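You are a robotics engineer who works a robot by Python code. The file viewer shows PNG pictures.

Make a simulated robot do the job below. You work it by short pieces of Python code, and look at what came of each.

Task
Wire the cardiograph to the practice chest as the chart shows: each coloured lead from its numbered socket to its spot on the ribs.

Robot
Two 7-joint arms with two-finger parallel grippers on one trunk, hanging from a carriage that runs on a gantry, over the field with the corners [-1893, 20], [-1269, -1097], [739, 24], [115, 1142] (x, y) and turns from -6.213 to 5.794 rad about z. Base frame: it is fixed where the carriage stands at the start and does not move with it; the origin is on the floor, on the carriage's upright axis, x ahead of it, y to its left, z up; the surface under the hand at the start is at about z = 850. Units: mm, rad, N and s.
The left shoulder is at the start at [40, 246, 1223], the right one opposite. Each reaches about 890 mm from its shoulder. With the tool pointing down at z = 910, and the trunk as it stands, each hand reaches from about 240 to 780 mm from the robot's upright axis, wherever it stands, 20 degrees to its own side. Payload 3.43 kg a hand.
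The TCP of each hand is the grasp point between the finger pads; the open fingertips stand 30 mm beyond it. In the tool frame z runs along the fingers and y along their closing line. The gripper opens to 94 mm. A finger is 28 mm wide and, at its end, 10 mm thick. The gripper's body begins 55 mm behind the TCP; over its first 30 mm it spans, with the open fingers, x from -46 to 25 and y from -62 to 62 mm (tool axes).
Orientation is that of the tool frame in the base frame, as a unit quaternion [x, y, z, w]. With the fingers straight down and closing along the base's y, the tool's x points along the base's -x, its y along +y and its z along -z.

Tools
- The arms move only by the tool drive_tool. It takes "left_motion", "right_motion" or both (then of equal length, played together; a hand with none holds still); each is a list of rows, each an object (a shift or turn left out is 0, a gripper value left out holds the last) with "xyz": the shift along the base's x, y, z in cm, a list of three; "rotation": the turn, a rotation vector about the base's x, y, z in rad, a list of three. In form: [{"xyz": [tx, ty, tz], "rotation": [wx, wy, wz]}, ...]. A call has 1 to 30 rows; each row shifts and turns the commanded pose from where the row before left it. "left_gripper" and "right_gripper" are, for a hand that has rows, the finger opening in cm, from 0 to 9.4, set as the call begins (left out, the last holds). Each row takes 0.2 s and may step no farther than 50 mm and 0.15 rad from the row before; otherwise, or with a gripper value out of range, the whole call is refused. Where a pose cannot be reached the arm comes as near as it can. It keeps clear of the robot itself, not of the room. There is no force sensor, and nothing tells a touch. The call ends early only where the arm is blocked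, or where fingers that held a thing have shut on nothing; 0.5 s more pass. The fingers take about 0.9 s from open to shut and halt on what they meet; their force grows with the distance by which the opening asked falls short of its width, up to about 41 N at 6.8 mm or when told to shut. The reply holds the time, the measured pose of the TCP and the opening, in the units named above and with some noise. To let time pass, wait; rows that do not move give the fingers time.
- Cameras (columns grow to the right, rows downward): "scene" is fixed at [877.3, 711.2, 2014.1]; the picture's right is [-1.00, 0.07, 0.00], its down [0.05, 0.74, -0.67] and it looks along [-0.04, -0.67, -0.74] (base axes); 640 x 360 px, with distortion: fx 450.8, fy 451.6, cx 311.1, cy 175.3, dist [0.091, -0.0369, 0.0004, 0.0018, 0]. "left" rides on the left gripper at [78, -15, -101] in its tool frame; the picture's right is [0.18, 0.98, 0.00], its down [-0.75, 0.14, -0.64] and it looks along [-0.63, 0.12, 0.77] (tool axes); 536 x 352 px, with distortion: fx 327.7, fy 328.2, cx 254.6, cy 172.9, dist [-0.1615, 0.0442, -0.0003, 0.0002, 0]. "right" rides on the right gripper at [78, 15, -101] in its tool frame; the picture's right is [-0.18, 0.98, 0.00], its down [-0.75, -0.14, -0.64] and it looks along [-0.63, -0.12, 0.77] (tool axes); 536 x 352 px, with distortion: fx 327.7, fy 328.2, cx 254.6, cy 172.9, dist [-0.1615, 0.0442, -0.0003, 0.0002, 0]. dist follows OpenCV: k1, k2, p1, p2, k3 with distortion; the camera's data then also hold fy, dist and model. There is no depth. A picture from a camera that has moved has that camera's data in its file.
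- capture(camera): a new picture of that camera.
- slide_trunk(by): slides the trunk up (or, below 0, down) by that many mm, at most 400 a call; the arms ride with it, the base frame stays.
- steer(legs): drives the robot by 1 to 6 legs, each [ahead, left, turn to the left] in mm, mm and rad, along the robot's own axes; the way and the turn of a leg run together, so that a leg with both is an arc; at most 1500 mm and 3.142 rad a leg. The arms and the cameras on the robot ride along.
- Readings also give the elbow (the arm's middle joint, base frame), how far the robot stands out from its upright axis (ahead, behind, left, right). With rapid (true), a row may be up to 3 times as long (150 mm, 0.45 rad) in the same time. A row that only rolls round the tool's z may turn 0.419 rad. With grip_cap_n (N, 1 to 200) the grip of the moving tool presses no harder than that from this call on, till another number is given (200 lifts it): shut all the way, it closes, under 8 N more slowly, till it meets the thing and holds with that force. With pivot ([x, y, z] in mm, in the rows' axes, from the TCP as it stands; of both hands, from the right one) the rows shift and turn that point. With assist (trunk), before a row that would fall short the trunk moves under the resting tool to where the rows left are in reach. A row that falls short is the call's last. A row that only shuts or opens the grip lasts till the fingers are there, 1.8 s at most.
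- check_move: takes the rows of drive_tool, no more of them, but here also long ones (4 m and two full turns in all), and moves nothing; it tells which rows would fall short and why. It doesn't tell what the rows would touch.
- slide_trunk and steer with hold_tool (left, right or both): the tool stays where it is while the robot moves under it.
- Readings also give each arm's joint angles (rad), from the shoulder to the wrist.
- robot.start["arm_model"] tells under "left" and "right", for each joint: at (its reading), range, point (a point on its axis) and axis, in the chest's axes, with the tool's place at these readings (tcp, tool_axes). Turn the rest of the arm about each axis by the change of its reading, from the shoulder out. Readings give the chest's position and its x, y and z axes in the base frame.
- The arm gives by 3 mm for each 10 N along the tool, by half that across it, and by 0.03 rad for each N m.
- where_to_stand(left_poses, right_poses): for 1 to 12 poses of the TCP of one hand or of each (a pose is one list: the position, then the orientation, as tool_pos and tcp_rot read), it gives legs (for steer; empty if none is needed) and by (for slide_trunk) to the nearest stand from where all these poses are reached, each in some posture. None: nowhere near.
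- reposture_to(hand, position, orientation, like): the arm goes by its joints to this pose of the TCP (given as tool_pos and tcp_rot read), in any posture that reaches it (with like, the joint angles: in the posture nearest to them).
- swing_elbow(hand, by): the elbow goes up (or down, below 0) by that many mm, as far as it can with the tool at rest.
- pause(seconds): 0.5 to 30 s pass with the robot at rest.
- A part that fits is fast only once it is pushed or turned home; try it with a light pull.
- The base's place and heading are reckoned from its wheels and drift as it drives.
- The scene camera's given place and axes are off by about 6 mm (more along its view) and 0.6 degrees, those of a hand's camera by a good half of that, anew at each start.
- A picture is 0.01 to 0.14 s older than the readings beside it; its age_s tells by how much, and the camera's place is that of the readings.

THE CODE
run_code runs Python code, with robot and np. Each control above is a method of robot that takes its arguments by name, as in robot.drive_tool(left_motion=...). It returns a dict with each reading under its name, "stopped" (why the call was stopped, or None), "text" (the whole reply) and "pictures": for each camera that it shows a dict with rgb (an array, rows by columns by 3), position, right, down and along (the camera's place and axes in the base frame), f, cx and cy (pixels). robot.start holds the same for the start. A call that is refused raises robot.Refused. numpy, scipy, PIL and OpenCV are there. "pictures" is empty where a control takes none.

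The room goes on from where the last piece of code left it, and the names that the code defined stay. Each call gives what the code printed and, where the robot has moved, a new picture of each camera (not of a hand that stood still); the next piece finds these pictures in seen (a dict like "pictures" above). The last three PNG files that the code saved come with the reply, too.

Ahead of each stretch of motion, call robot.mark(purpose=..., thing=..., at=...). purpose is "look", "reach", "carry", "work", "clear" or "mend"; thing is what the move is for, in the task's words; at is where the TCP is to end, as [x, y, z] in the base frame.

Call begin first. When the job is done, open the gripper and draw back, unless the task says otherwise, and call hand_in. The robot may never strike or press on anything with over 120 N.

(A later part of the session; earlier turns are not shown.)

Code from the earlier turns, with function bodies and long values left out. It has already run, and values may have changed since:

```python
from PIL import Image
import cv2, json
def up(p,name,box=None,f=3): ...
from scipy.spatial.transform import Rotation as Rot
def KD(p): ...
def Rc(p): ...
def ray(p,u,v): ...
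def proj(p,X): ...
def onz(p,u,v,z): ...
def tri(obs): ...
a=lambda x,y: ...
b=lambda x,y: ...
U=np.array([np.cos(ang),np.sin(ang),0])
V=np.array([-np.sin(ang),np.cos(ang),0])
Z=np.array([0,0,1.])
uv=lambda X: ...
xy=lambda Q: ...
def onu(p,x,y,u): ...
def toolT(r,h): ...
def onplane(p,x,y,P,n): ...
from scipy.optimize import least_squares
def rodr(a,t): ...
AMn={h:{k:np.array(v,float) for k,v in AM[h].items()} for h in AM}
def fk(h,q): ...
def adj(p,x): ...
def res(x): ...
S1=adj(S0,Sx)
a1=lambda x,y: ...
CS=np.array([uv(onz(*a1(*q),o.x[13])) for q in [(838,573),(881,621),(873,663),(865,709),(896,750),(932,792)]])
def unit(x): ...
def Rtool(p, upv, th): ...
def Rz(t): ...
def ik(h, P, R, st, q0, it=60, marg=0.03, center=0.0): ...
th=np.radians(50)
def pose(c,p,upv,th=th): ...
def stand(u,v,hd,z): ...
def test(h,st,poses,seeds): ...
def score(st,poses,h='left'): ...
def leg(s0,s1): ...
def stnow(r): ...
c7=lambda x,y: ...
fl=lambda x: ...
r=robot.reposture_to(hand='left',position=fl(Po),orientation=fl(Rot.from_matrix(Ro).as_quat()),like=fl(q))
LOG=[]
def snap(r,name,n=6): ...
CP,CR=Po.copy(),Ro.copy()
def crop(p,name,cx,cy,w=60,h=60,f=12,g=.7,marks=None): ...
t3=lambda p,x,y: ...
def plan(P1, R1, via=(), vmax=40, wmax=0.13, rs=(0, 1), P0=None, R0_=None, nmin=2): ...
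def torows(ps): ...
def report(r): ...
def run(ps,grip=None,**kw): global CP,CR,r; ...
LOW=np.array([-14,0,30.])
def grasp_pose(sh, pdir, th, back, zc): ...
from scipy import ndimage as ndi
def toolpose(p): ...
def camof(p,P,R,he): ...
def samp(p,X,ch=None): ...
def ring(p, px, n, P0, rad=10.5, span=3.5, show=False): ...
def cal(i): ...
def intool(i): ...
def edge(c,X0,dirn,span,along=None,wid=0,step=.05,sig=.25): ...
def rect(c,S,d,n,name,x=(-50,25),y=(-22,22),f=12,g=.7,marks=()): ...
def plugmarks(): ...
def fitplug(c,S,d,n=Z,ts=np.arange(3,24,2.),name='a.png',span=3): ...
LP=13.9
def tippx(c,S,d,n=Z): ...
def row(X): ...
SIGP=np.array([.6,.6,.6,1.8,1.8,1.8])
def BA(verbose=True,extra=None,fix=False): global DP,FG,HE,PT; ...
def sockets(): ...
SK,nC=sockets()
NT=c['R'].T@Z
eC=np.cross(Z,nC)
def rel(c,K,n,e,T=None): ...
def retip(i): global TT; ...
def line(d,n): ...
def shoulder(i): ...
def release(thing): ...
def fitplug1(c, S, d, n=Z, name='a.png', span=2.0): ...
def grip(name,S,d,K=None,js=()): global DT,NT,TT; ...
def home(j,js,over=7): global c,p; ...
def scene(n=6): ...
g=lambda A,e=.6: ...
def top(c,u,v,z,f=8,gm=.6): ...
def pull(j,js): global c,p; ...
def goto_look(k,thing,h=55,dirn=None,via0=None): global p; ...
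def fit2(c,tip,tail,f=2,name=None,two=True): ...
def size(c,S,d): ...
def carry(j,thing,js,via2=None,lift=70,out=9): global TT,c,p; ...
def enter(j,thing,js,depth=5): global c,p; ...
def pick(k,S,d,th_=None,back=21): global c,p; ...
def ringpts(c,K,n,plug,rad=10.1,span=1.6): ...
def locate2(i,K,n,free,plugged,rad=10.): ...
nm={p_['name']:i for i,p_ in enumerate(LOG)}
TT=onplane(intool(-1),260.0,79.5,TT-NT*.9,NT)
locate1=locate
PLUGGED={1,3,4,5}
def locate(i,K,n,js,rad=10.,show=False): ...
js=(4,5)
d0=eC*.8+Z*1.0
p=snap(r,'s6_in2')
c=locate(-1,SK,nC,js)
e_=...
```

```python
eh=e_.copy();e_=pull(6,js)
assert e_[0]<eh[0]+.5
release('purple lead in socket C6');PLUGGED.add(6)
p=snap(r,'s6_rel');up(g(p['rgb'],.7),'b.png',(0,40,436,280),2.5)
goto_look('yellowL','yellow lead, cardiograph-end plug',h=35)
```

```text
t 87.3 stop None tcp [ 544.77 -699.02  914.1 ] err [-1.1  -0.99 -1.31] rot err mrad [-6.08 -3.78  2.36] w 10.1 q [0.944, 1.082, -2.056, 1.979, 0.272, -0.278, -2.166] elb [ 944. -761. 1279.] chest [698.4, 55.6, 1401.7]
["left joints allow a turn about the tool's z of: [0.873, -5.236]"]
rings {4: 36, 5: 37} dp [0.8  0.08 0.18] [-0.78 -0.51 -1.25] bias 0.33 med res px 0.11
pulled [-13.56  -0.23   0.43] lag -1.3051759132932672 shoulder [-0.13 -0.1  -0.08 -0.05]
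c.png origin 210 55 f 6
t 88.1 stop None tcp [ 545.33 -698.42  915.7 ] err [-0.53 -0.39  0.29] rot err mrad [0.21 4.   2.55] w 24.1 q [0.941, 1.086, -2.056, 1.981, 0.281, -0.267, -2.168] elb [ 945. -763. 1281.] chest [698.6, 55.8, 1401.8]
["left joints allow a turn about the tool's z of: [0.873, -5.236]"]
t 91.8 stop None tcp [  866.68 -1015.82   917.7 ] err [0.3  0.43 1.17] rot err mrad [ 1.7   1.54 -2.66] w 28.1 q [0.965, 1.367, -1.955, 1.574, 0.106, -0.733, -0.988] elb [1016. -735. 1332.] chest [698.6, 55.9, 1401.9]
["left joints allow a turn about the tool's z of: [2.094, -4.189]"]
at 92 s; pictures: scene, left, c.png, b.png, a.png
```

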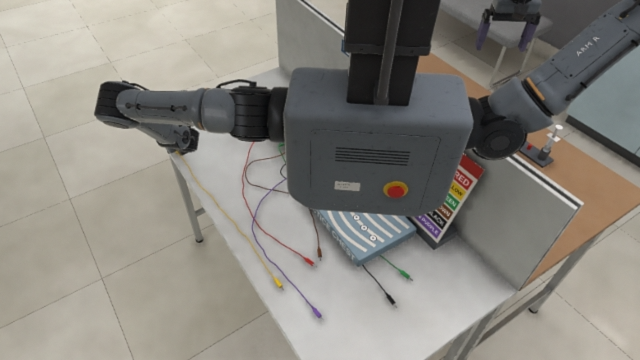

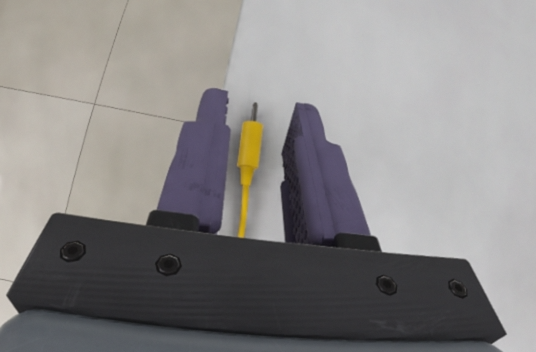

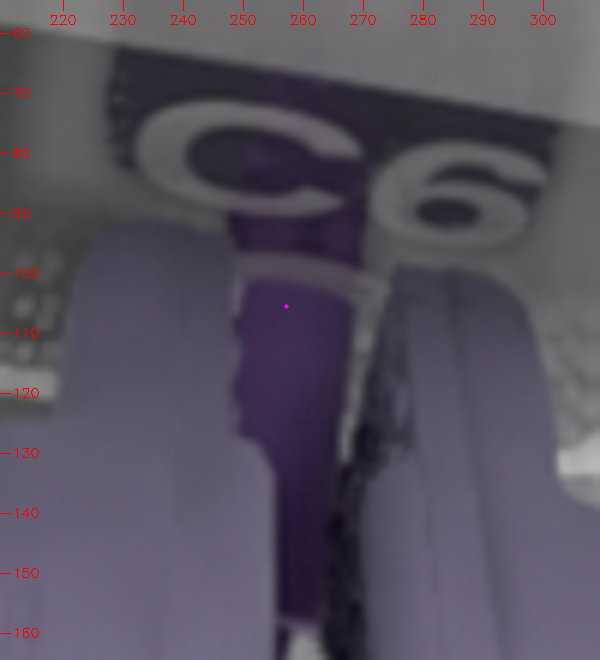

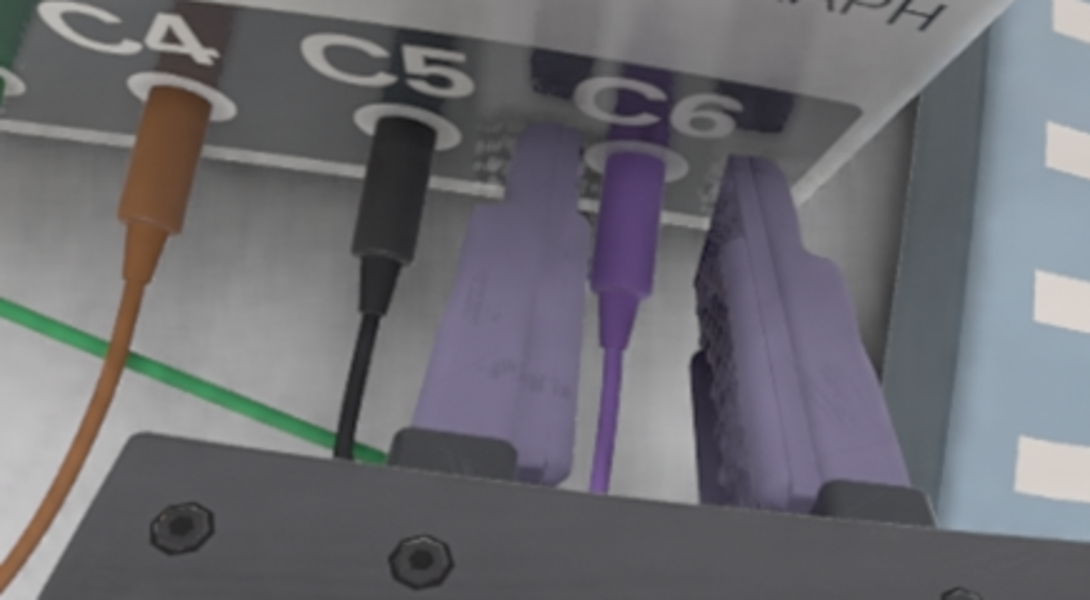

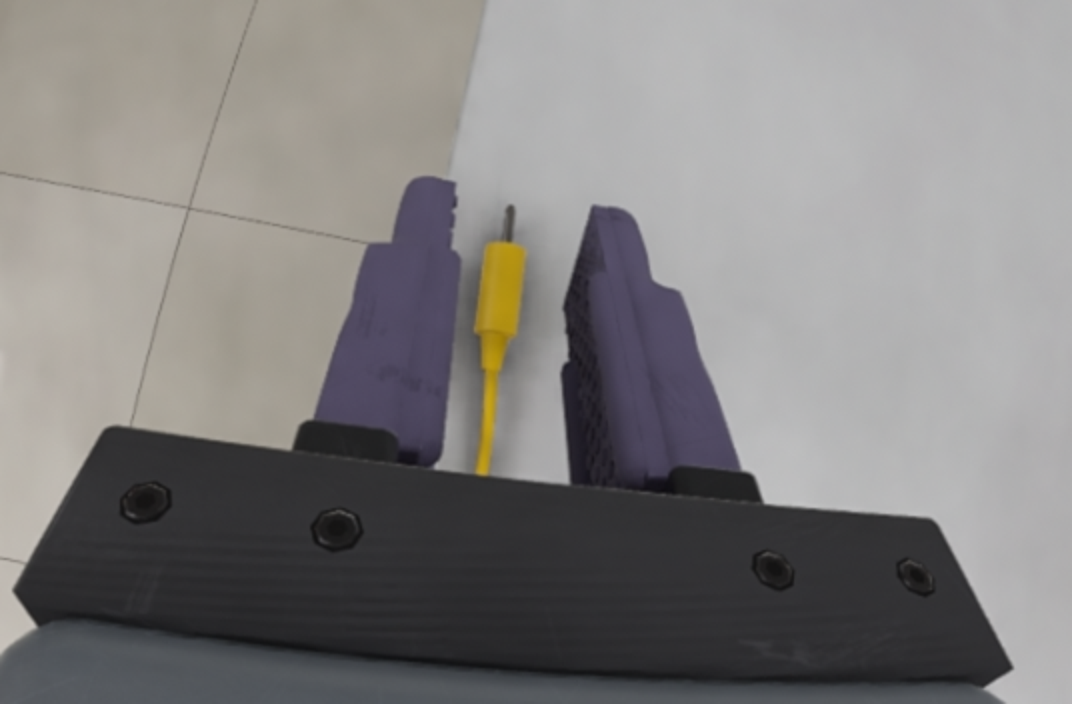

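```python
c=cal(-1)
Sy,dy=fit2(c,(511,205),(492,371))
pick('yellow',Sy,dy)
carry(2,'yellow lead to cardiograph socket C2',(1,2,3,4),lift=75,via2=Z*40+nC*45,out=6.5)
```

```text
S [  865.41 -1052.26   857.02] d [0.055, -0.999, 0.0] width 11.88 n 11 sh [ 0.07  0.09 -0.07 -0.1 ] tip 14.04
t 93.0 stop None tcp [  862.87 -1017.7    880.8 ] err [-0.62 -0.37 -0.83] rot err mrad [ 3.11 -0.71 -0.75] w 28.1 q [0.904, 1.269, -1.967, 1.459, 0.152, -0.716, -0.951] elb [ 997. -747. 1312.] chest [698.6, 55.8, 1401.9]
["left joints allow a turn about the tool's z of: [2.269, -6.283]"]
S [  865.32 -1052.3    857.02] d [0.047, -0.999, 0.0] width 11.91 n 11 sh [ 0.07  0.04 -0.04 -0.04] tip 14.03
size 39.62 [-0.38 -0.73 -0.11]
t 93.9 stop None tcp [  862.87 -1017.7    880.7 ] err [-0.62 -0.37 -0.93] rot err mrad [ 3.11 -0.71 -0.75] w 10.6 q [0.904, 1.269, -1.967, 1.459, 0.152, -0.716, -0.951] elb [ 997. -747. 1312.] chest [698.6, 55.8, 1401.8]
["left joints allow a turn about the tool's z of: [2.269, -6.283]"]
tip px [260.16  77.11] TT [12.49 -0.16 52.72] ahead of / above low corner 34.45 5.63
b.png origin 208 60 f 5
t 97.6 stop None tcp [ 578.94 -874.54  914.3 ] err [-1.1  -1.17 -1.04] rot err mrad [ 2.68  1.72 -6.14] w 10.6 q [1.131, 1.115, -2.066, 1.578, 0.12, 0.176, -1.984] elb [ 939. -773. 1315.] chest [698.6, 55.9, 1401.7]
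["left joints allow a turn about the tool's z of: [1.222, -5.236]"]
rings 1 dp [-0.45 -0.38  0.22] [-0.09  0.2   0.17] res 0.1
rings {2: 58, 1: 37, 3: 37, 4: 37} dp [-0.06 -0.31  0.64] [-6.71  2.6   0.57] bias 0.31 med res px 0.1
tip px [260.    77.59] shift along, side -0.27 -0.05
[ 5.44 -0.84  0.55] [0.38 0.28 0.33 0.39] [-1.13 -0.97 -0.1 ]
a.png origin 210 35 f 8
at 98 s; pictures: scene, left, b.png, a.png
```

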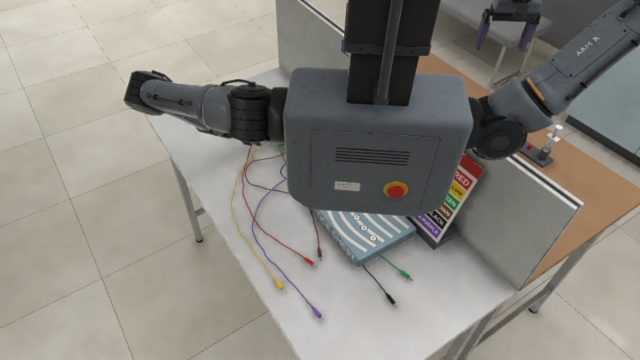

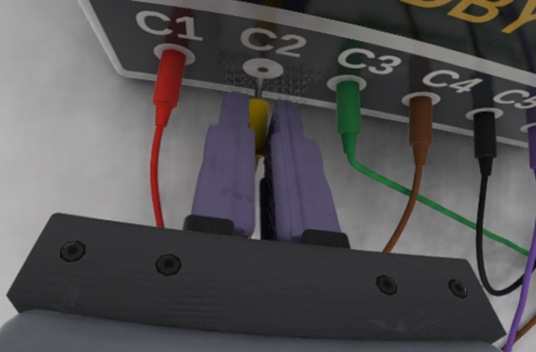

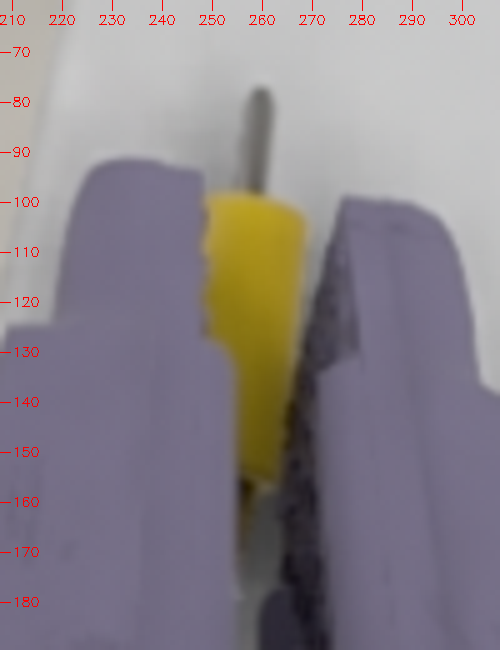

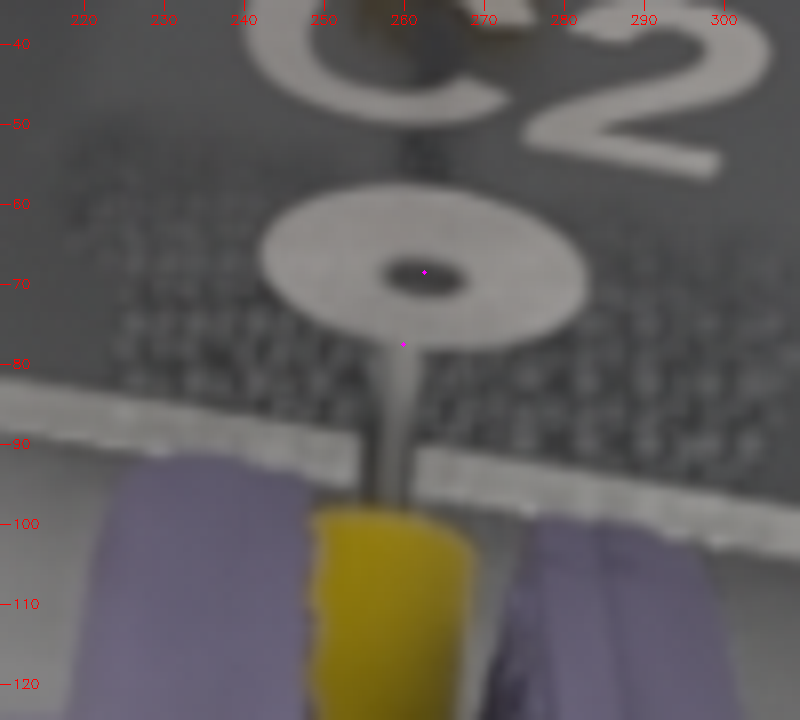

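```python
TT=onplane(intool(-1),259.7,77.0,TT-NT*.25,NT)
js=(1,3,4)
e_=enter(2,'yellow lead into cardiograph socket C2',js)
if e_[0]<-2.3:
    e_,lag=home(2,js,over=9.5)
```

```text
before [ 5.02 -0.99  0.31]
t 98.6 stop None tcp [ 571.7  -874.39  915.4 ] err [ 1.72 -1.13  0.01] rot err mrad [ 2.17 -0.02 -1.61] w 10.6 q [1.133, 1.1, -2.059, 1.574, 0.112, 0.164, -1.977] elb [ 935. -778. 1310.] chest [698.8, 55.9, 1401.7]
["left joints allow a turn about the tool's z of: [1.222, -6.109]"]
rings {1: 37, 3: 37, 4: 37} dp [0.71 0.15 0.04] [-2.28  0.24 -3.01] bias 0.31 med res px 0.11
entered [-2.53 -0.1   0.49] shoulder [ 0.43  0.01 -0.02  0.18] [ 1.23 -0.9   0.27]
a.png origin 210 55 f 7
t 99.7 stop None tcp [ 557.95 -874.39  915.6 ] err [7.43 0.38 0.21] rot err mrad [  4.8  -13.47  -3.62] w 10.6 q [1.141, 1.07, -2.047, 1.564, 0.084, 0.143, -1.96] elb [ 927. -777. 1309.] chest [700.4, 55.0, 1400.5]
["left joints allow a turn about the tool's z of: [1.222, -6.109]"]
rings {1: 37, 3: 37, 4: 37} dp [ 1.72 -0.78  0.25] [-3.76  0.43 -0.85] bias 0.29 med res px 0.13
home [-13.91  -0.43  -0.7 ] lag 8.946697140496786 shoulder [ 0.03 -0.17  0.12  0.31]
b.png origin 210 55 f 6
at 100 s; pictures: scene, left, a.png, b.png
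```

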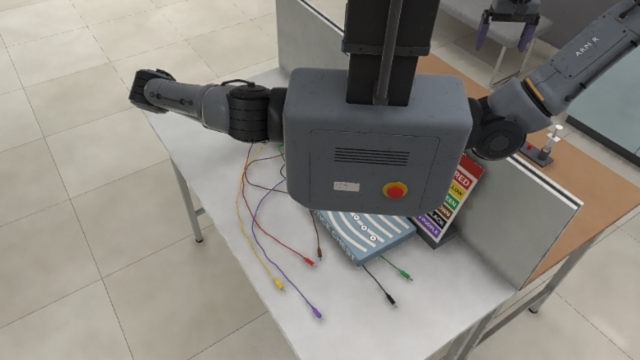

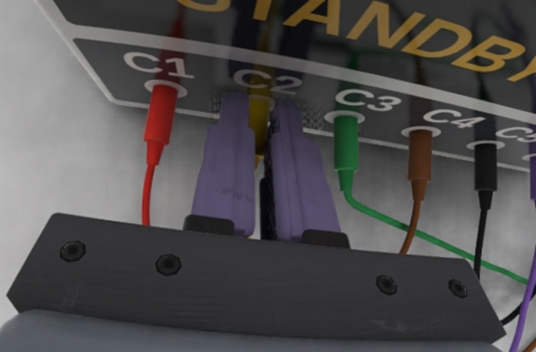

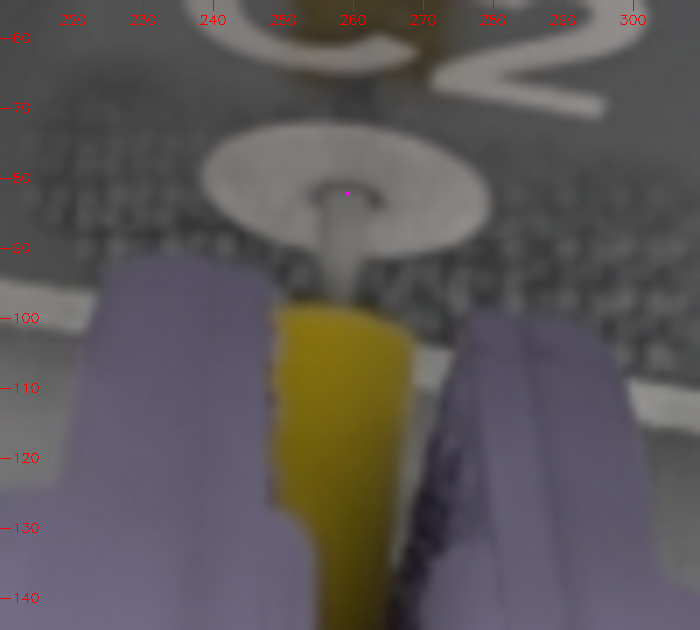

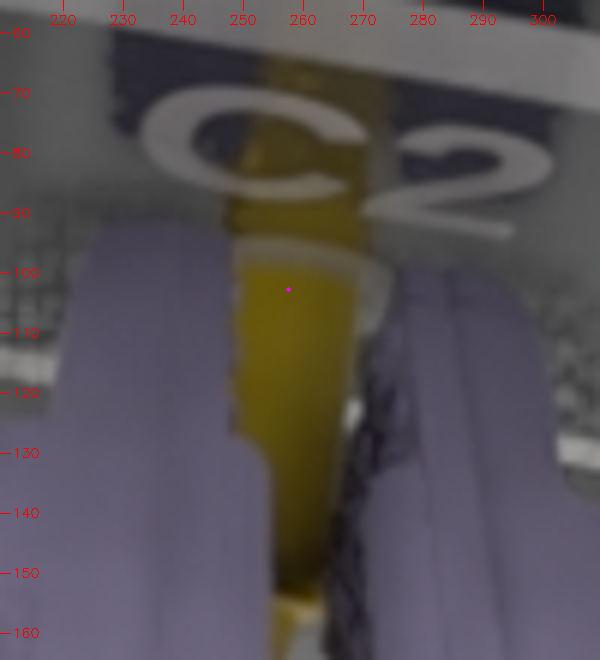

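```python
eh=e_.copy();e_=pull(2,js)
assert e_[0]<eh[0]+.5
release('yellow lead in socket C2');PLUGGED.add(2)
p=snap(r,'s2_rel');c=locate(-1,SK,nC,js)
nm={p_['name']:i for i,p_ in enumerate(LOG)}
ks=['s5_30','s5_3','s6_pre','s6_pull']
Image.fromarray(np.hstack([top(cal(nm[k]),(400,620),(-640,-530),892,f=3.6,gm=.8) for k in ks])).save('a.png')
up(g(p['rgb'],.7),'b.png',(100,40,536,280),3)
```

```text
t 100.5 stop None tcp [ 558.23 -874.31  915.4 ] err [-2.81 -0.36  0.01] rot err mrad [ 1.21 -4.39 -1.65] w 10.6 q [1.133, 1.077, -2.047, 1.564, 0.096, 0.15, -1.967] elb [ 927. -781. 1309.] chest [698.2, 55.3, 1400.1]
["left joints allow a turn about the tool's z of: [1.222, -6.109]"]
rings {1: 37, 3: 37, 4: 37} dp [ 1.37 -0.65 -0.07] [-4.61  0.45 -0.94] bias 0.27 med res px 0.11
pulled [-13.87  -0.39  -0.42] lag -1.3398306403473383 shoulder [-1.36 -0.2   0.1   0.23]
c.png origin 210 55 f 6
t 101.3 stop None tcp [ 559.83 -874.52  915.6 ] err [-1.21 -0.57  0.21] rot err mrad [ 1.4  -3.56 -1.12] w 23.6 q [1.134, 1.079, -2.047, 1.567, 0.094, 0.15, -1.967] elb [ 926. -784. 1307.] chest [698.3, 55.4, 1400.2]
["left joints allow a turn about the tool's z of: [1.222, -6.109]"]
rings {1: 37, 3: 37, 4: 37} dp [ 0.46 -0.06  0.35] [-5.06  1.73 -1.39] bias 0.24 med res px 0.13
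at 101 s; pictures: scene, left, c.png, a.png, b.png
```

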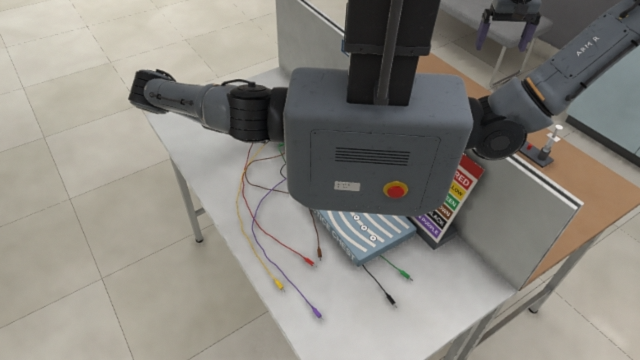

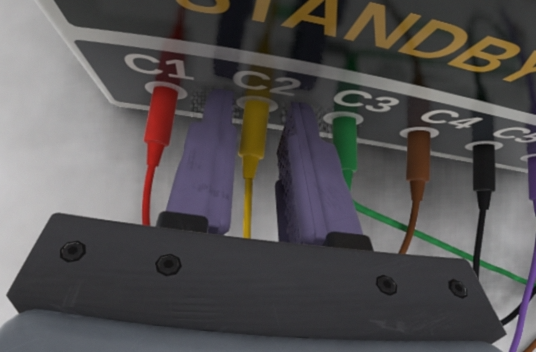

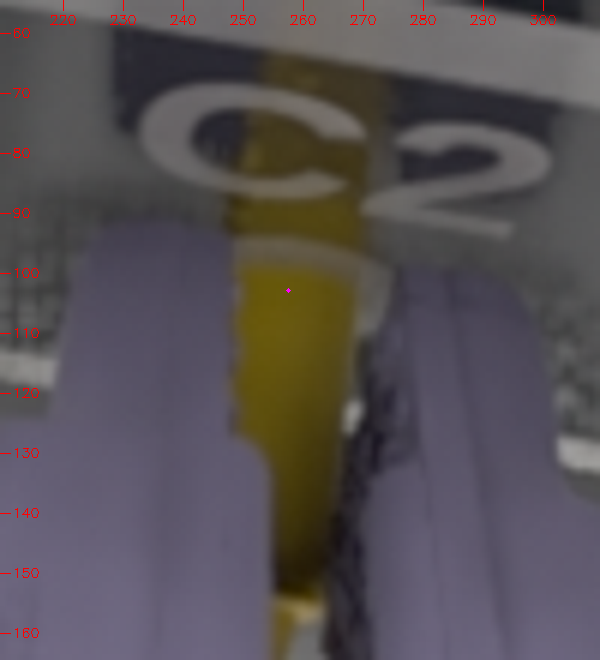

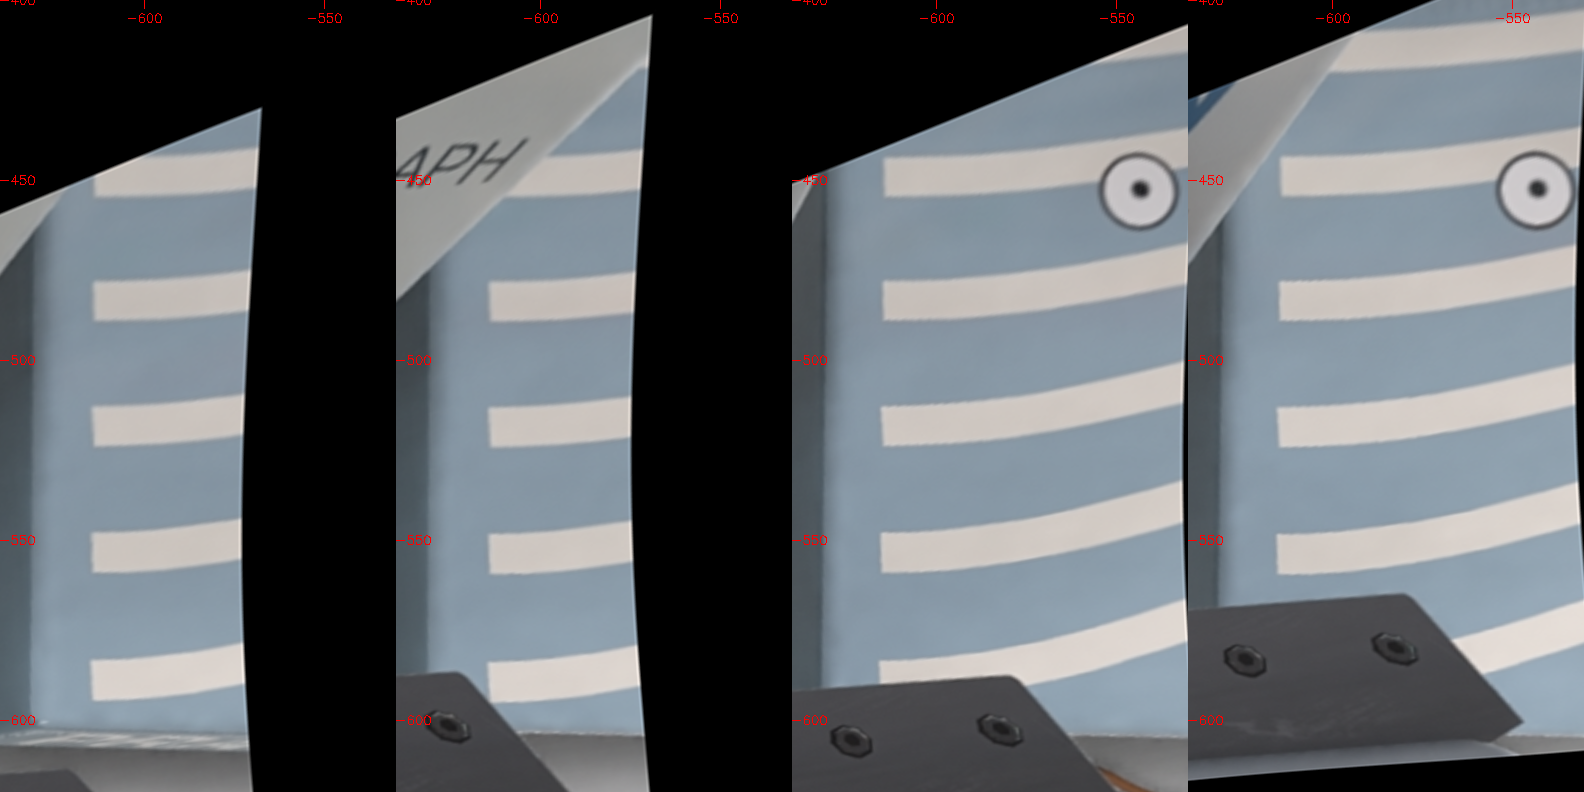

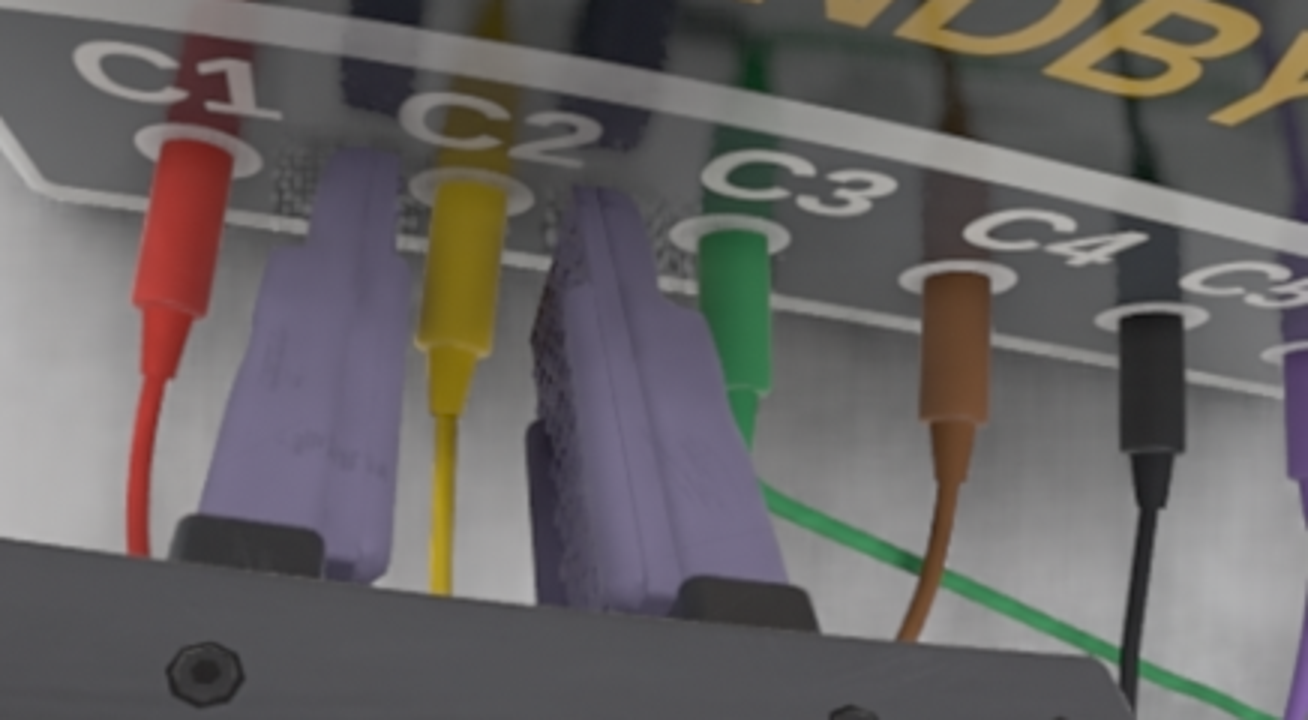

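```python
ks=['s5_30','s5_3','s5_-5','s5_pull','s6_pre','s6_in2','s6_pull','s6_rel']
ribs={}
for k in ks:
    c=cal(nm[k]);row_=[]
    for u0 in (449,483.5,518.3,553.5,588.5):
        X=xy([u0,-614.5,892]);px=proj(c,X)[0]
        if px[1]<12 or px[1]>235 or (u0==449 and k[1]=='5'): row_.append(None);continue
        v=-614.5+edge(c,X,V,3,U,2.5)[0]
        u1=u0-5.4+edge(c,xy([u0-5.4,v+4,892]),U,3,V,2)[0];u2=u0+5.4+edge(c,xy([u0+5.4,v+4,892]),U,3,V,2)[0]
        row_.append((round(float(u1+u2)/2,2),round(float(v),2)));ribs.setdefault(u0,[]).append((c,*proj(c,xy([(u1+u2)/2,v,892]))[0]))
    print(k,row_)
for u0,o_ in sorted(ribs.items()):
    if len(o_)>1: X,e=tri(o_);print(uv(X),e)
```

```text
s5_30 [None, (483.45, -614.07), (518.21, -614.24), (553.3, -614.48), (588.77, -614.67)]
s5_3 [None, (483.58, -614.09), (518.5, -614.16), (553.7, -614.28), None]
s5_-5 [None, (483.65, -614.38), (518.47, -614.39), (553.68, -614.38), None]
s5_pull [None, (483.67, -614.26), (518.62, -614.35), (553.93, -614.31), None]
s6_pre [None, (483.34, -614.83), (518.17, -615.12), (553.36, -615.39), None]
s6_in2 [(448.79, -614.09), (483.33, -614.47), (518.29, -614.79), (553.63, -615.11), None]
s6_pull [(448.83, -614.31), (483.44, -614.72), (518.48, -615.09), (553.83, -615.36), None]
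s6_rel [(448.06, -615.84), (482.54, -616.09), (517.42, -616.38), (552.67, -616.68), None]
[ 443.16 -610.63  885.79] [0.6, 0.6, 1.1]
[ 484.67 -616.08  893.8 ] [0.5, 0.4, 0.2, 0.2, 0.1, 0.4, 0.2, 1.6]
[ 519.34 -616.65  894.24] [0.5, 0.4, 0.2, 0.2, 0.1, 0.3, 0.1, 1.6]
[ 554.15 -617.24  894.73] [0.4, 0.4, 0.2, 0.3, 0.0, 0.3, 0.1, 1.6]
at 101 s; pictures: none, as the robot has not moved
```

```python
sc=scene()
Image.fromarray(top(sc,(380,900),(-700,-120),856,f=2.4,gm=.8)).save('a.png')
st=stnow(r);back=st[[0,1,3]]-Rz(st[2])[:,0]*94
print('trunk bottom',uv(onplane(S1,365,212,back,Rz(st[2])[:,0])))
def poseP(sh,az,th_=th,dz=0):
    d=xy([np.sin(np.radians(az)),np.cos(np.radians(az)),0]);P,R=grasp_pose(xy([*sh,857]),d,th_,21,851.6);return P+Z*dz,R
def poseI(K,psi,th_=th,dz=0):
    R=Rtool(-Z,xy([np.sin(np.radians(psi)),np.cos(np.radians(psi)),0]),th_)
    Dt=np.array([np.cos(th_),0,np.sin(th_)]);Nt=np.array([np.sin(th_),0,-np.cos(th_)])
    return xy(K)+Z*dz-R@(LOW+Dt*20.5+Nt*6),R
pB={'red':poseP((700,-392),-25),'redH':poseP((700,-392),-25,dz=60),'yel':poseP((828,-362),-5),'yelH':poseP((828,-362),-5,dz=60),'grn':poseP((504,-190),-14,np.radians(42)),'peel':poseP((965,-375),55,np.radians(42),100),'brn':poseP((672,-390),15),'brnH':poseP((672,-390),15,dz=60),'blk':poseP((596,-151),3),'pur':poseP((785,-235),0),
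 'c1':poseI(CS[0],20),'c1H':poseI(CS[0],20,dz=70),'c3':poseI(CS[2],25,np.radians(42)),'c6':poseI(CS[5],15),'c6H':poseI(CS[5],15,dz=70)}
print(list(pB))
out=[]
for u in(300,360,420):
  for hd in(-70,-85,-100):
    for z in(1570,1610):
        st_=(u,-325,hd,z);sc_=score(stand(*st_),pB);out.append((sc_.min(),st_,sc_))
for st_ in((533,85,-156,1488),(600,50,-165,1500),(600,0,-160,1540)): sc_=score(stand(*st_),pB);print(st_,sc_)
out.sort(key=lambda x:-x[0])
for o_ in out[:8]: print(o_[1:])
```

```text
trunk bottom [ 692.09 -215.96 1265.  ]
['red', 'redH', 'yel', 'yelH', 'grn', 'peel', 'brn', 'brnH', 'blk', 'pur', 'c1', 'c1H', 'c3', 'c6', 'c6H']
(533, 85, -156, 1488) [0.54 0.22 0.46 0.35 0.02 0.88 0.32 0.23 0.41 0.62 0.57 0.54 0.49 0.32 0.23]
(600, 50, -165, 1500) [ 0.55  0.31  0.33  0.22  0.15  0.8   0.35  0.37 -0.02  0.28  0.52  0.51  0.41  0.35  0.27]
(600, 0, -160, 1540) [0.44 0.2  0.17 0.3  0.2  0.82 0.31 0.32 0.02 0.09 0.5  0.52 0.48 0.39 0.31]
((300, -325, -100, 1610), array([0.48, 0.27, 0.37, 0.4 , 0.53, 0.73, 0.42, 0.2 , 0.47, 0.62, 0.73, 0.63, 0.55, 0.4 , 0.31]))
((300, -325, -100, 1570), array([0.25, 0.28, 0.48, 0.25, 0.41, 0.69, 0.26, 0.18, 0.34, 0.45, 0.67, 0.55, 0.5 , 0.35, 0.26]))
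((360, -325, -100, 1610), array([0.4 , 0.27, 0.52, 0.25, 0.49, 0.6 , 0.36, 0.17, 0.53, 0.63, 0.7 , 0.59, 0.56, 0.4 , 0.32]))
((420, -325, -100, 1610), array([0.35, 0.26, 0.5 , 0.23, 0.42, 0.43, 0.37, 0.16, 0.48, 0.52, 0.67, 0.55, 0.55, 0.4 , 0.33]))
((360, -325, -85, 1610), array([0.35, 0.15, 0.47, 0.19, 0.52, 0.67, 0.37, 0.12, 0.6 , 0.54, 0.57, 0.74, 0.76, 0.54, 0.45]))
((300, -325, -70, 1610), array([0.18, 0.24, 0.11, 0.35, 0.51, 0.72, 0.4 , 0.13, 0.48, 0.55, 0.66, 0.59, 0.54, 0.77, 0.72]))
((360, -325, -100, 1570), array([0.25, 0.28, 0.38, 0.25, 0.37, 0.54, 0.23, 0.11, 0.4 , 0.49, 0.64, 0.52, 0.51, 0.35, 0.28]))
((420, -325, -85, 1610), array([0.31, 0.15, 0.41, 0.14, 0.43, 0.56, 0.4 , 0.11, 0.53, 0.48, 0.5 , 0.53, 0.73, 0.52, 0.43]))
at 101 s; pictures: a.png
```

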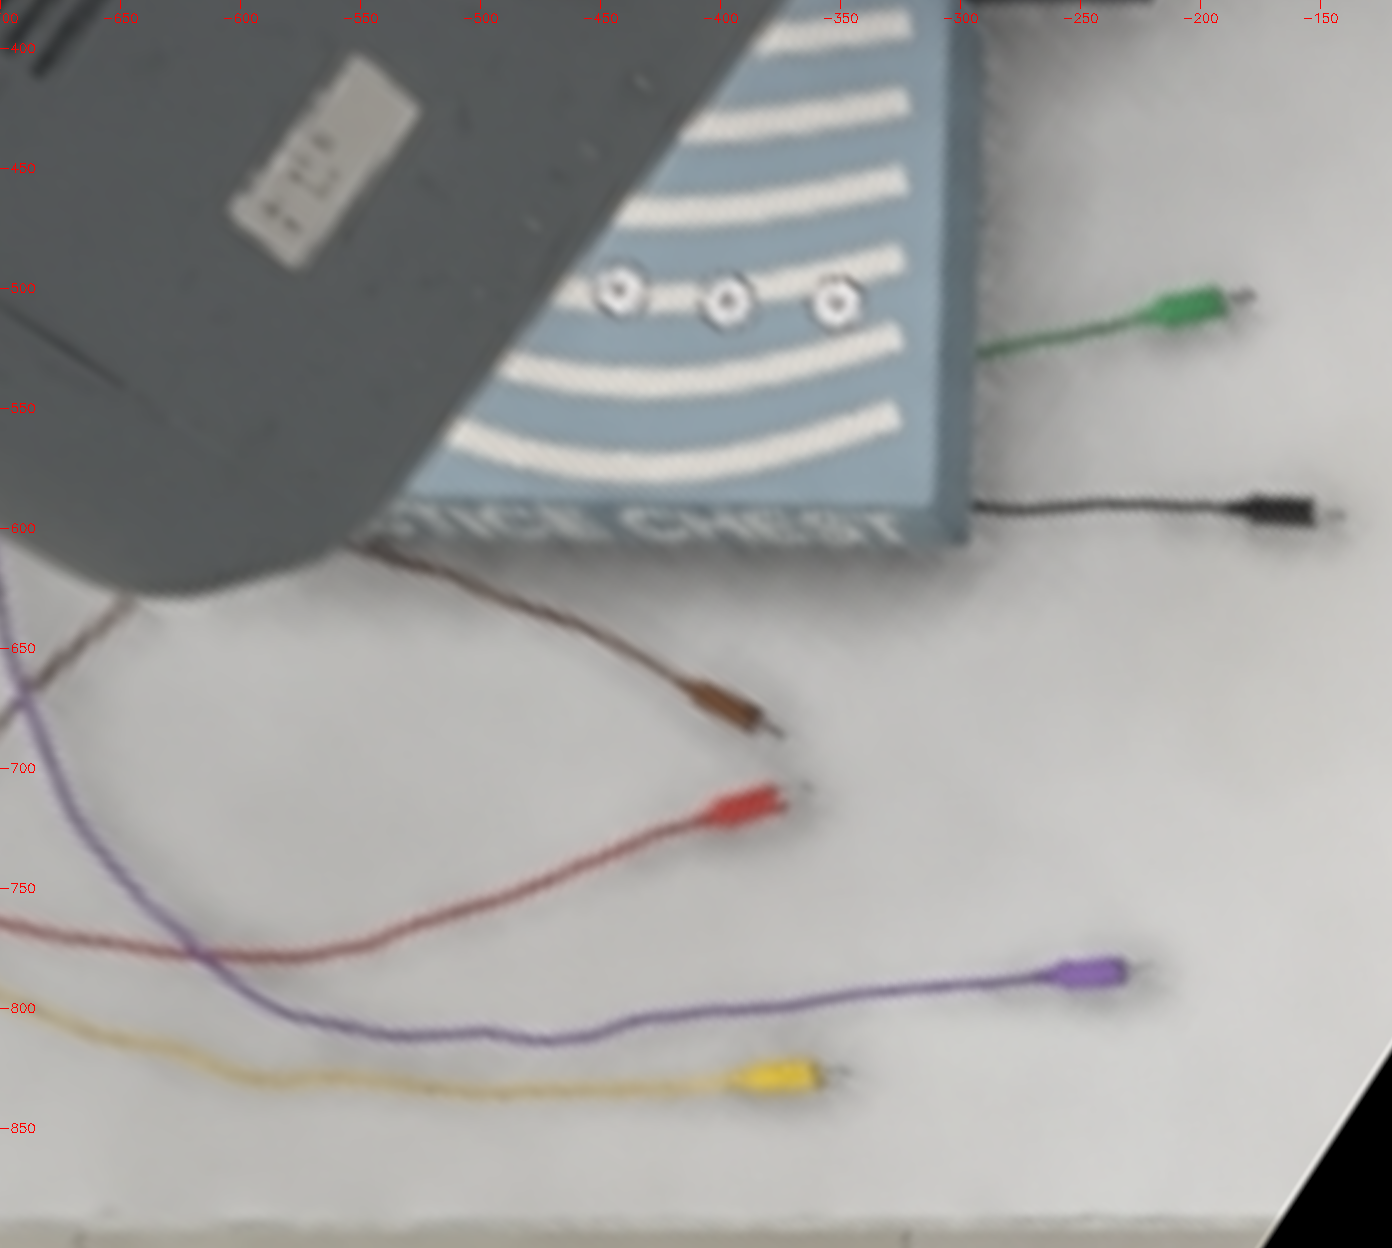

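```python
seq=[('redH',poseP((711,-374),-15,dz=50)),('red',poseP((711,-374),-15)),('c1H',poseI(CS[0],20,dz=50)),('c1',poseI(CS[0],20)),('c1H',poseI(CS[0],20,dz=60)),('yelH',poseP((827,-358),-3,dz=50)),('yel',poseP((827,-358),-3)),('c2H',poseI(CS[1],20,dz=50)),
('grnH',poseP((505,-190),-10,np.radians(42),50)),('grn',poseP((505,-190),-10,np.radians(42))),('peel0',poseP((620,-225),50,np.radians(42),40)),('peel',poseP((965,-375),55,np.radians(42),100)),('c3H',poseI(CS[2],30,np.radians(42),50)),('brnH',poseP((680,-386),20,dz=50)),('c4',poseI(CS[3],30,dz=30)),('blkH',poseP((594,-153),3,dz=50)),('c5',poseI(CS[4],20,dz=30)),('purH',poseP((785,-231),-4,dz=50)),('c6',poseI(CS[5],20,dz=30))]
def simseq(st_,seq,q0,verbose=True):
    rg=AMn['left']['range'];q,e,pt=ik('left',*seq[0][1],st_,q0,it=60,center=.4);prev=seq[0][1];qs=[q];W=9
    for k,(P,R) in seq:
        worst=9;emax=0
        for P_,R_ in plan(P,R,P0=prev[0],R0_=prev[1],vmax=80,wmax=.25):
            q,e,pt=ik('left',P_,R_,st_,q,it=22,center=.3);worst=min(worst,np.minimum(q-rg[:,0],rg[:,1]-q).min());emax=max(emax,e)
        prev=(P,R);W=min(W,worst-3*emax)
        if verbose: print('%6s m %.2f e %.3f'%(k,worst,emax),q,'elb',uv(pt[3]).round(),'j5',uv(pt[4]).round())
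    return qs[0],W
for st_ in((330,-325,-100,1615),):
    for q0 in([0,.5,0,1.2,0,0,0],[.5,.5,-1.3,1.2,0,0,0]):
        print(st_,q0);simseq(stand(*st_),seq,q0)
```

```text
(330, -325, -100, 1615) [0, 0.5, 0, 1.2, 0, 0, 0]
  redH m 0.20 e 0.000 [-0.27  0.01  0.86  1.12 -0.77 -1.81  0.33] elb [ 604. -342. 1283.] j5 [ 766. -484. 1097.]
   red m 0.34 e 0.000 [-0.2   0.16  0.67  0.78 -0.7  -1.56  0.37] elb [ 646. -378. 1286.] j5 [ 773. -496. 1060.]
   c1H m 0.30 e 0.000 [-0.81  0.24 -0.41  1.75  0.3  -0.21  0.06] elb [ 670. -201. 1365.] j5 [ 526. -351. 1171.]
    c1 m 0.41 e 0.000 [-0.69  0.24 -0.48  1.53  0.32 -0.12  0.14] elb [ 664. -231. 1341.] j5 [ 525. -355. 1126.]
   c1H m 0.38 e 0.000 [-0.77  0.36 -0.55  1.78  0.42 -0.26  0.15] elb [ 703. -223. 1364.] j5 [ 529. -350. 1178.]
  yelH m 0.10 e 0.000 [ 0.02  0.73 -0.69  0.52 -1.37 -0.39  1.25] elb [ 767. -473. 1349.] j5 [ 867. -586. 1107.]
   yel m 0.16 e 0.000 [-0.05  0.49  0.27  0.29 -0.78 -1.19  0.34] elb [ 726. -452. 1318.] j5 [ 859. -515. 1075.]
   c2H m 0.21 e 0.000 [-0.86  0.32 -0.57  1.72  0.46 -0.12  0.12] elb [ 696. -196. 1382.] j5 [ 526. -295. 1176.]
  grnH m 0.30 e 0.000 [-0.75  0.22 -0.21  1.43 -1.02 -1.06  1.46] elb [ 667. -219. 1350.] j5 [ 603. -353. 1108.]
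   grn m 0.49 e 0.000 [-0.61  0.23 -0.32  1.19 -0.87 -0.94  1.36] elb [ 662. -256. 1326.] j5 [ 597. -356. 1068.]
 peel0 m 0.55 e 0.000 [-0.43  0.48 -0.91  1.38 -0.89 -1.39  1.15] elb [ 718. -320. 1324.] j5 [ 555. -371. 1096.]
  peel m 0.49 e 0.000 [-0.4   1.16 -0.82  1.38 -0.82 -0.78  0.82] elb [ 869. -419. 1462.] j5 [ 851. -504. 1191.]
   c3H m 0.57 e 0.000 [-0.52  0.69 -1.26  1.56  0.9  -0.01  0.5 ] elb [ 779. -313. 1367.] j5 [ 601. -260. 1152.]
  brnH m 0.05 e 0.000 [ 0.27  0.65 -1.35  1.08 -1.4  -0.4   1.83] elb [ 729. -520. 1339.] j5 [ 625. -622. 1094.]
    c4 m 0.20 e 0.000 [-0.26  0.76 -1.71  1.52  1.07 -0.25  0.7 ] elb [ 786. -372. 1358.] j5 [ 634. -250. 1151.]
  blkH m 0.43 e 0.000 [-0.24  0.65 -1.2   1.31 -1.03 -0.51  1.99] elb [ 755. -382. 1334.] j5 [ 616. -397. 1086.]
    c5 m 0.30 e 0.000 [-0.45  0.64 -1.56  1.43  1.17 -0.21  0.72] elb [ 763. -314. 1354.] j5 [ 604. -190. 1153.]
  purH m 0.40 e 0.000 [-0.07  0.93 -1.35  1.08 -0.97 -0.    1.77] elb [ 816. -442. 1387.] j5 [ 802. -471. 1104.]
    c6 m 0.29 e 0.000 [-0.58  0.58 -1.47  1.34  1.18 -0.1   0.7 ] elb [ 751. -276. 1361.] j5 [ 599. -147. 1158.]
(330, -325, -100, 1615) [0.5, 0.5, -1.3, 1.2, 0, 0, 0]
  redH m 0.35 e 0.000 [ 0.3   0.85 -1.55  1.01 -1.1   0.25  2.01] elb [ 783. -520. 1379.] j5 [ 754. -604. 1109.]
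   red m 0.39 e 0.000 [ 0.32  0.59 -1.72  0.55 -1.06  0.46  1.89] elb [ 709. -524. 1329.] j5 [ 738. -602. 1057.]
   c1H m 0.46 e 0.000 [-0.05  0.7  -1.66  1.67  1.01 -0.57  0.71] elb [ 759. -425. 1336.] j5 [ 553. -355. 1153.]
    c1 m 0.52 e 0.000 [-0.08  0.61 -1.59  1.45  0.91 -0.48  0.81] elb [ 735. -412. 1320.] j5 [ 550. -357. 1110.]
   c1H m 0.48 e 0.000 [-0.13  0.71 -1.55  1.72  0.99 -0.54  0.64] elb [ 766. -408. 1340.] j5 [ 550. -353. 1163.]
  yelH m 0.28 e 0.000 [ 0.24  0.82 -1.47  0.71 -1.19  0.16  1.58] elb [ 778. -508. 1369.] j5 [ 827. -598. 1103.]
   yel m 0.30 e 0.000 [ 0.32  0.53 -2.27  0.34 -0.76  0.8   1.95] elb [ 699. -510. 1319.] j5 [ 786. -569. 1055.]
   c2H m 0.34 e 0.000 [-0.17  0.65 -1.66  1.63  1.13 -0.49  0.63] elb [ 753. -387. 1332.] j5 [ 549. -293. 1156.]
  grnH m 0.42 e 0.000 [-0.39  0.59 -0.94  1.45 -0.95 -0.64  2.04] elb [ 746. -341. 1334.] j5 [ 583. -395. 1107.]
   grn m 0.57 e 0.000 [-0.32  0.48 -0.98  1.19 -0.87 -0.56  1.91] elb [ 712. -349. 1313.] j5 [ 580. -392. 1065.]
 peel0 m 0.27 e 0.000 [-0.16  0.49 -1.28  1.3  -1.2  -1.16  1.67] elb [ 704. -389. 1305.] j5 [ 525. -398. 1083.]
  peel m 0.28 e 0.000 [-0.05  1.21 -1.32  1.39 -0.8  -0.67  1.  ] elb [ 867. -461. 1467.] j5 [ 842. -511. 1188.]
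   c3H m 0.46 e 0.000 [-0.4   0.71 -1.44  1.54  1.01 -0.08  0.57] elb [ 779. -340. 1358.] j5 [ 605. -259. 1148.]
  brnH m 0.09 e 0.000 [ 0.3   0.65 -1.43  1.09 -1.38 -0.35  1.86] elb [ 729. -527. 1342.] j5 [ 622. -622. 1095.]
    c4 m 0.22 e 0.000 [-0.25  0.76 -1.73  1.52  1.08 -0.26  0.7 ] elb [ 785. -375. 1357.] j5 [ 635. -250. 1151.]
  blkH m 0.44 e 0.000 [-0.24  0.65 -1.21  1.31 -1.03 -0.5   1.99] elb [ 755. -383. 1334.] j5 [ 616. -397. 1086.]
    c5 m 0.29 e 0.000 [-0.45  0.64 -1.56  1.43  1.17 -0.21  0.72] elb [ 763. -314. 1354.] j5 [ 604. -190. 1153.]
  purH m 0.40 e 0.000 [-0.07  0.93 -1.35  1.08 -0.97 -0.    1.77] elb [ 816. -442. 1387.] j5 [ 802. -471. 1104.]
    c6 m 0.29 e 0.000 [-0.58  0.58 -1.47  1.34  1.18 -0.1   0.7 ] elb [ 751. -276. 1361.] j5 [ 599. -147. 1158.]
at 101 s; pictures: none, as the robot has not moved
```

```python
P1=CP+Z*70+nC*45
robot.mark(purpose='clear',thing='cardiograph',at=fl(P1))
run(plan(P1,CR,via=[CP+Z*35+nC*10],vmax=28))
p=snap(r,'cardio_all');up(g(p['rgb'],.8),'a.png',None,2.5)
stB=stand(365,-322,-100,1605)
robot.mark(purpose='reach',thing='red lead, chest-end plug',at=fl(poseP((711,-374),-15)[0]))
r=robot.slide_trunk(by=float(1605-r['chest position'][2]))
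b0=np.r_[r['robot x, y, heading'],0];lg=leg(b0,stB);print(lg)
r=robot.steer(legs=[lg]);print(r['text'])
CP,CR=toolT(r,'left');print(uv(CP),uv(r['chest position']))
p=snap(r,'standB')
```

```text
t 102.7 stop None tcp [ 606.58 -871.19  986.3 ] err [ 0.68 -0.73  0.91] rot err mrad [ 1.21 -4.39 -1.65] w 23.6 q [1.262, 1.323, -2.028, 1.794, -0.058, 0.162, -2.021] elb [ 994. -753. 1357.] chest [698.3, 55.4, 1400.1]
["left joints allow a turn about the tool's z of: [1.047, -5.061]"]
[142.77191943198517, -238.37200366842723, 0.49483876838592855]
time_s: 107.8
left_tool_pos: [952.2, -443.1, 1190.1]
left_tcp_rot: [-0.469, 0.777, -0.217, -0.361]
left_width: 23.6
left_joint angles: [1.279, 1.319, -2.049, 1.792, -0.049, 0.162, -2.016]
left_elbow: [1060.5, -51.8, 1559.7]
right_tool_pos: [297.1, -577.0, 1604.5]
right_tcp_rot: [0.578, 0.816, 0.001, 0.001]
right_width: 93.8
right_joint angles: [-0.145, 2.435, 0.517, 2.028, -1.325, 0.864, 2.445]
right_elbow: [84.8, -357.3, 1865.2]
trunk travel left (down, up): [-758.0, 23.0]
robot x, y, heading: [480.1, -108.8, -1.23]
stands out: [512.0, 94.0, 639.0, 538.0]
chest position: [478.8, -107.6, 1606.2]
chest axes: [[0.3324, -0.9431, 0.0], [0.9431, 0.3324, 0.0], [0.0, 0.0, 1.0]]
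[ 615.42 -851.04 1190.1 ] [ 365.61 -327.34 1606.2 ]
at 108 s; pictures: scene, right, left, a.png
```

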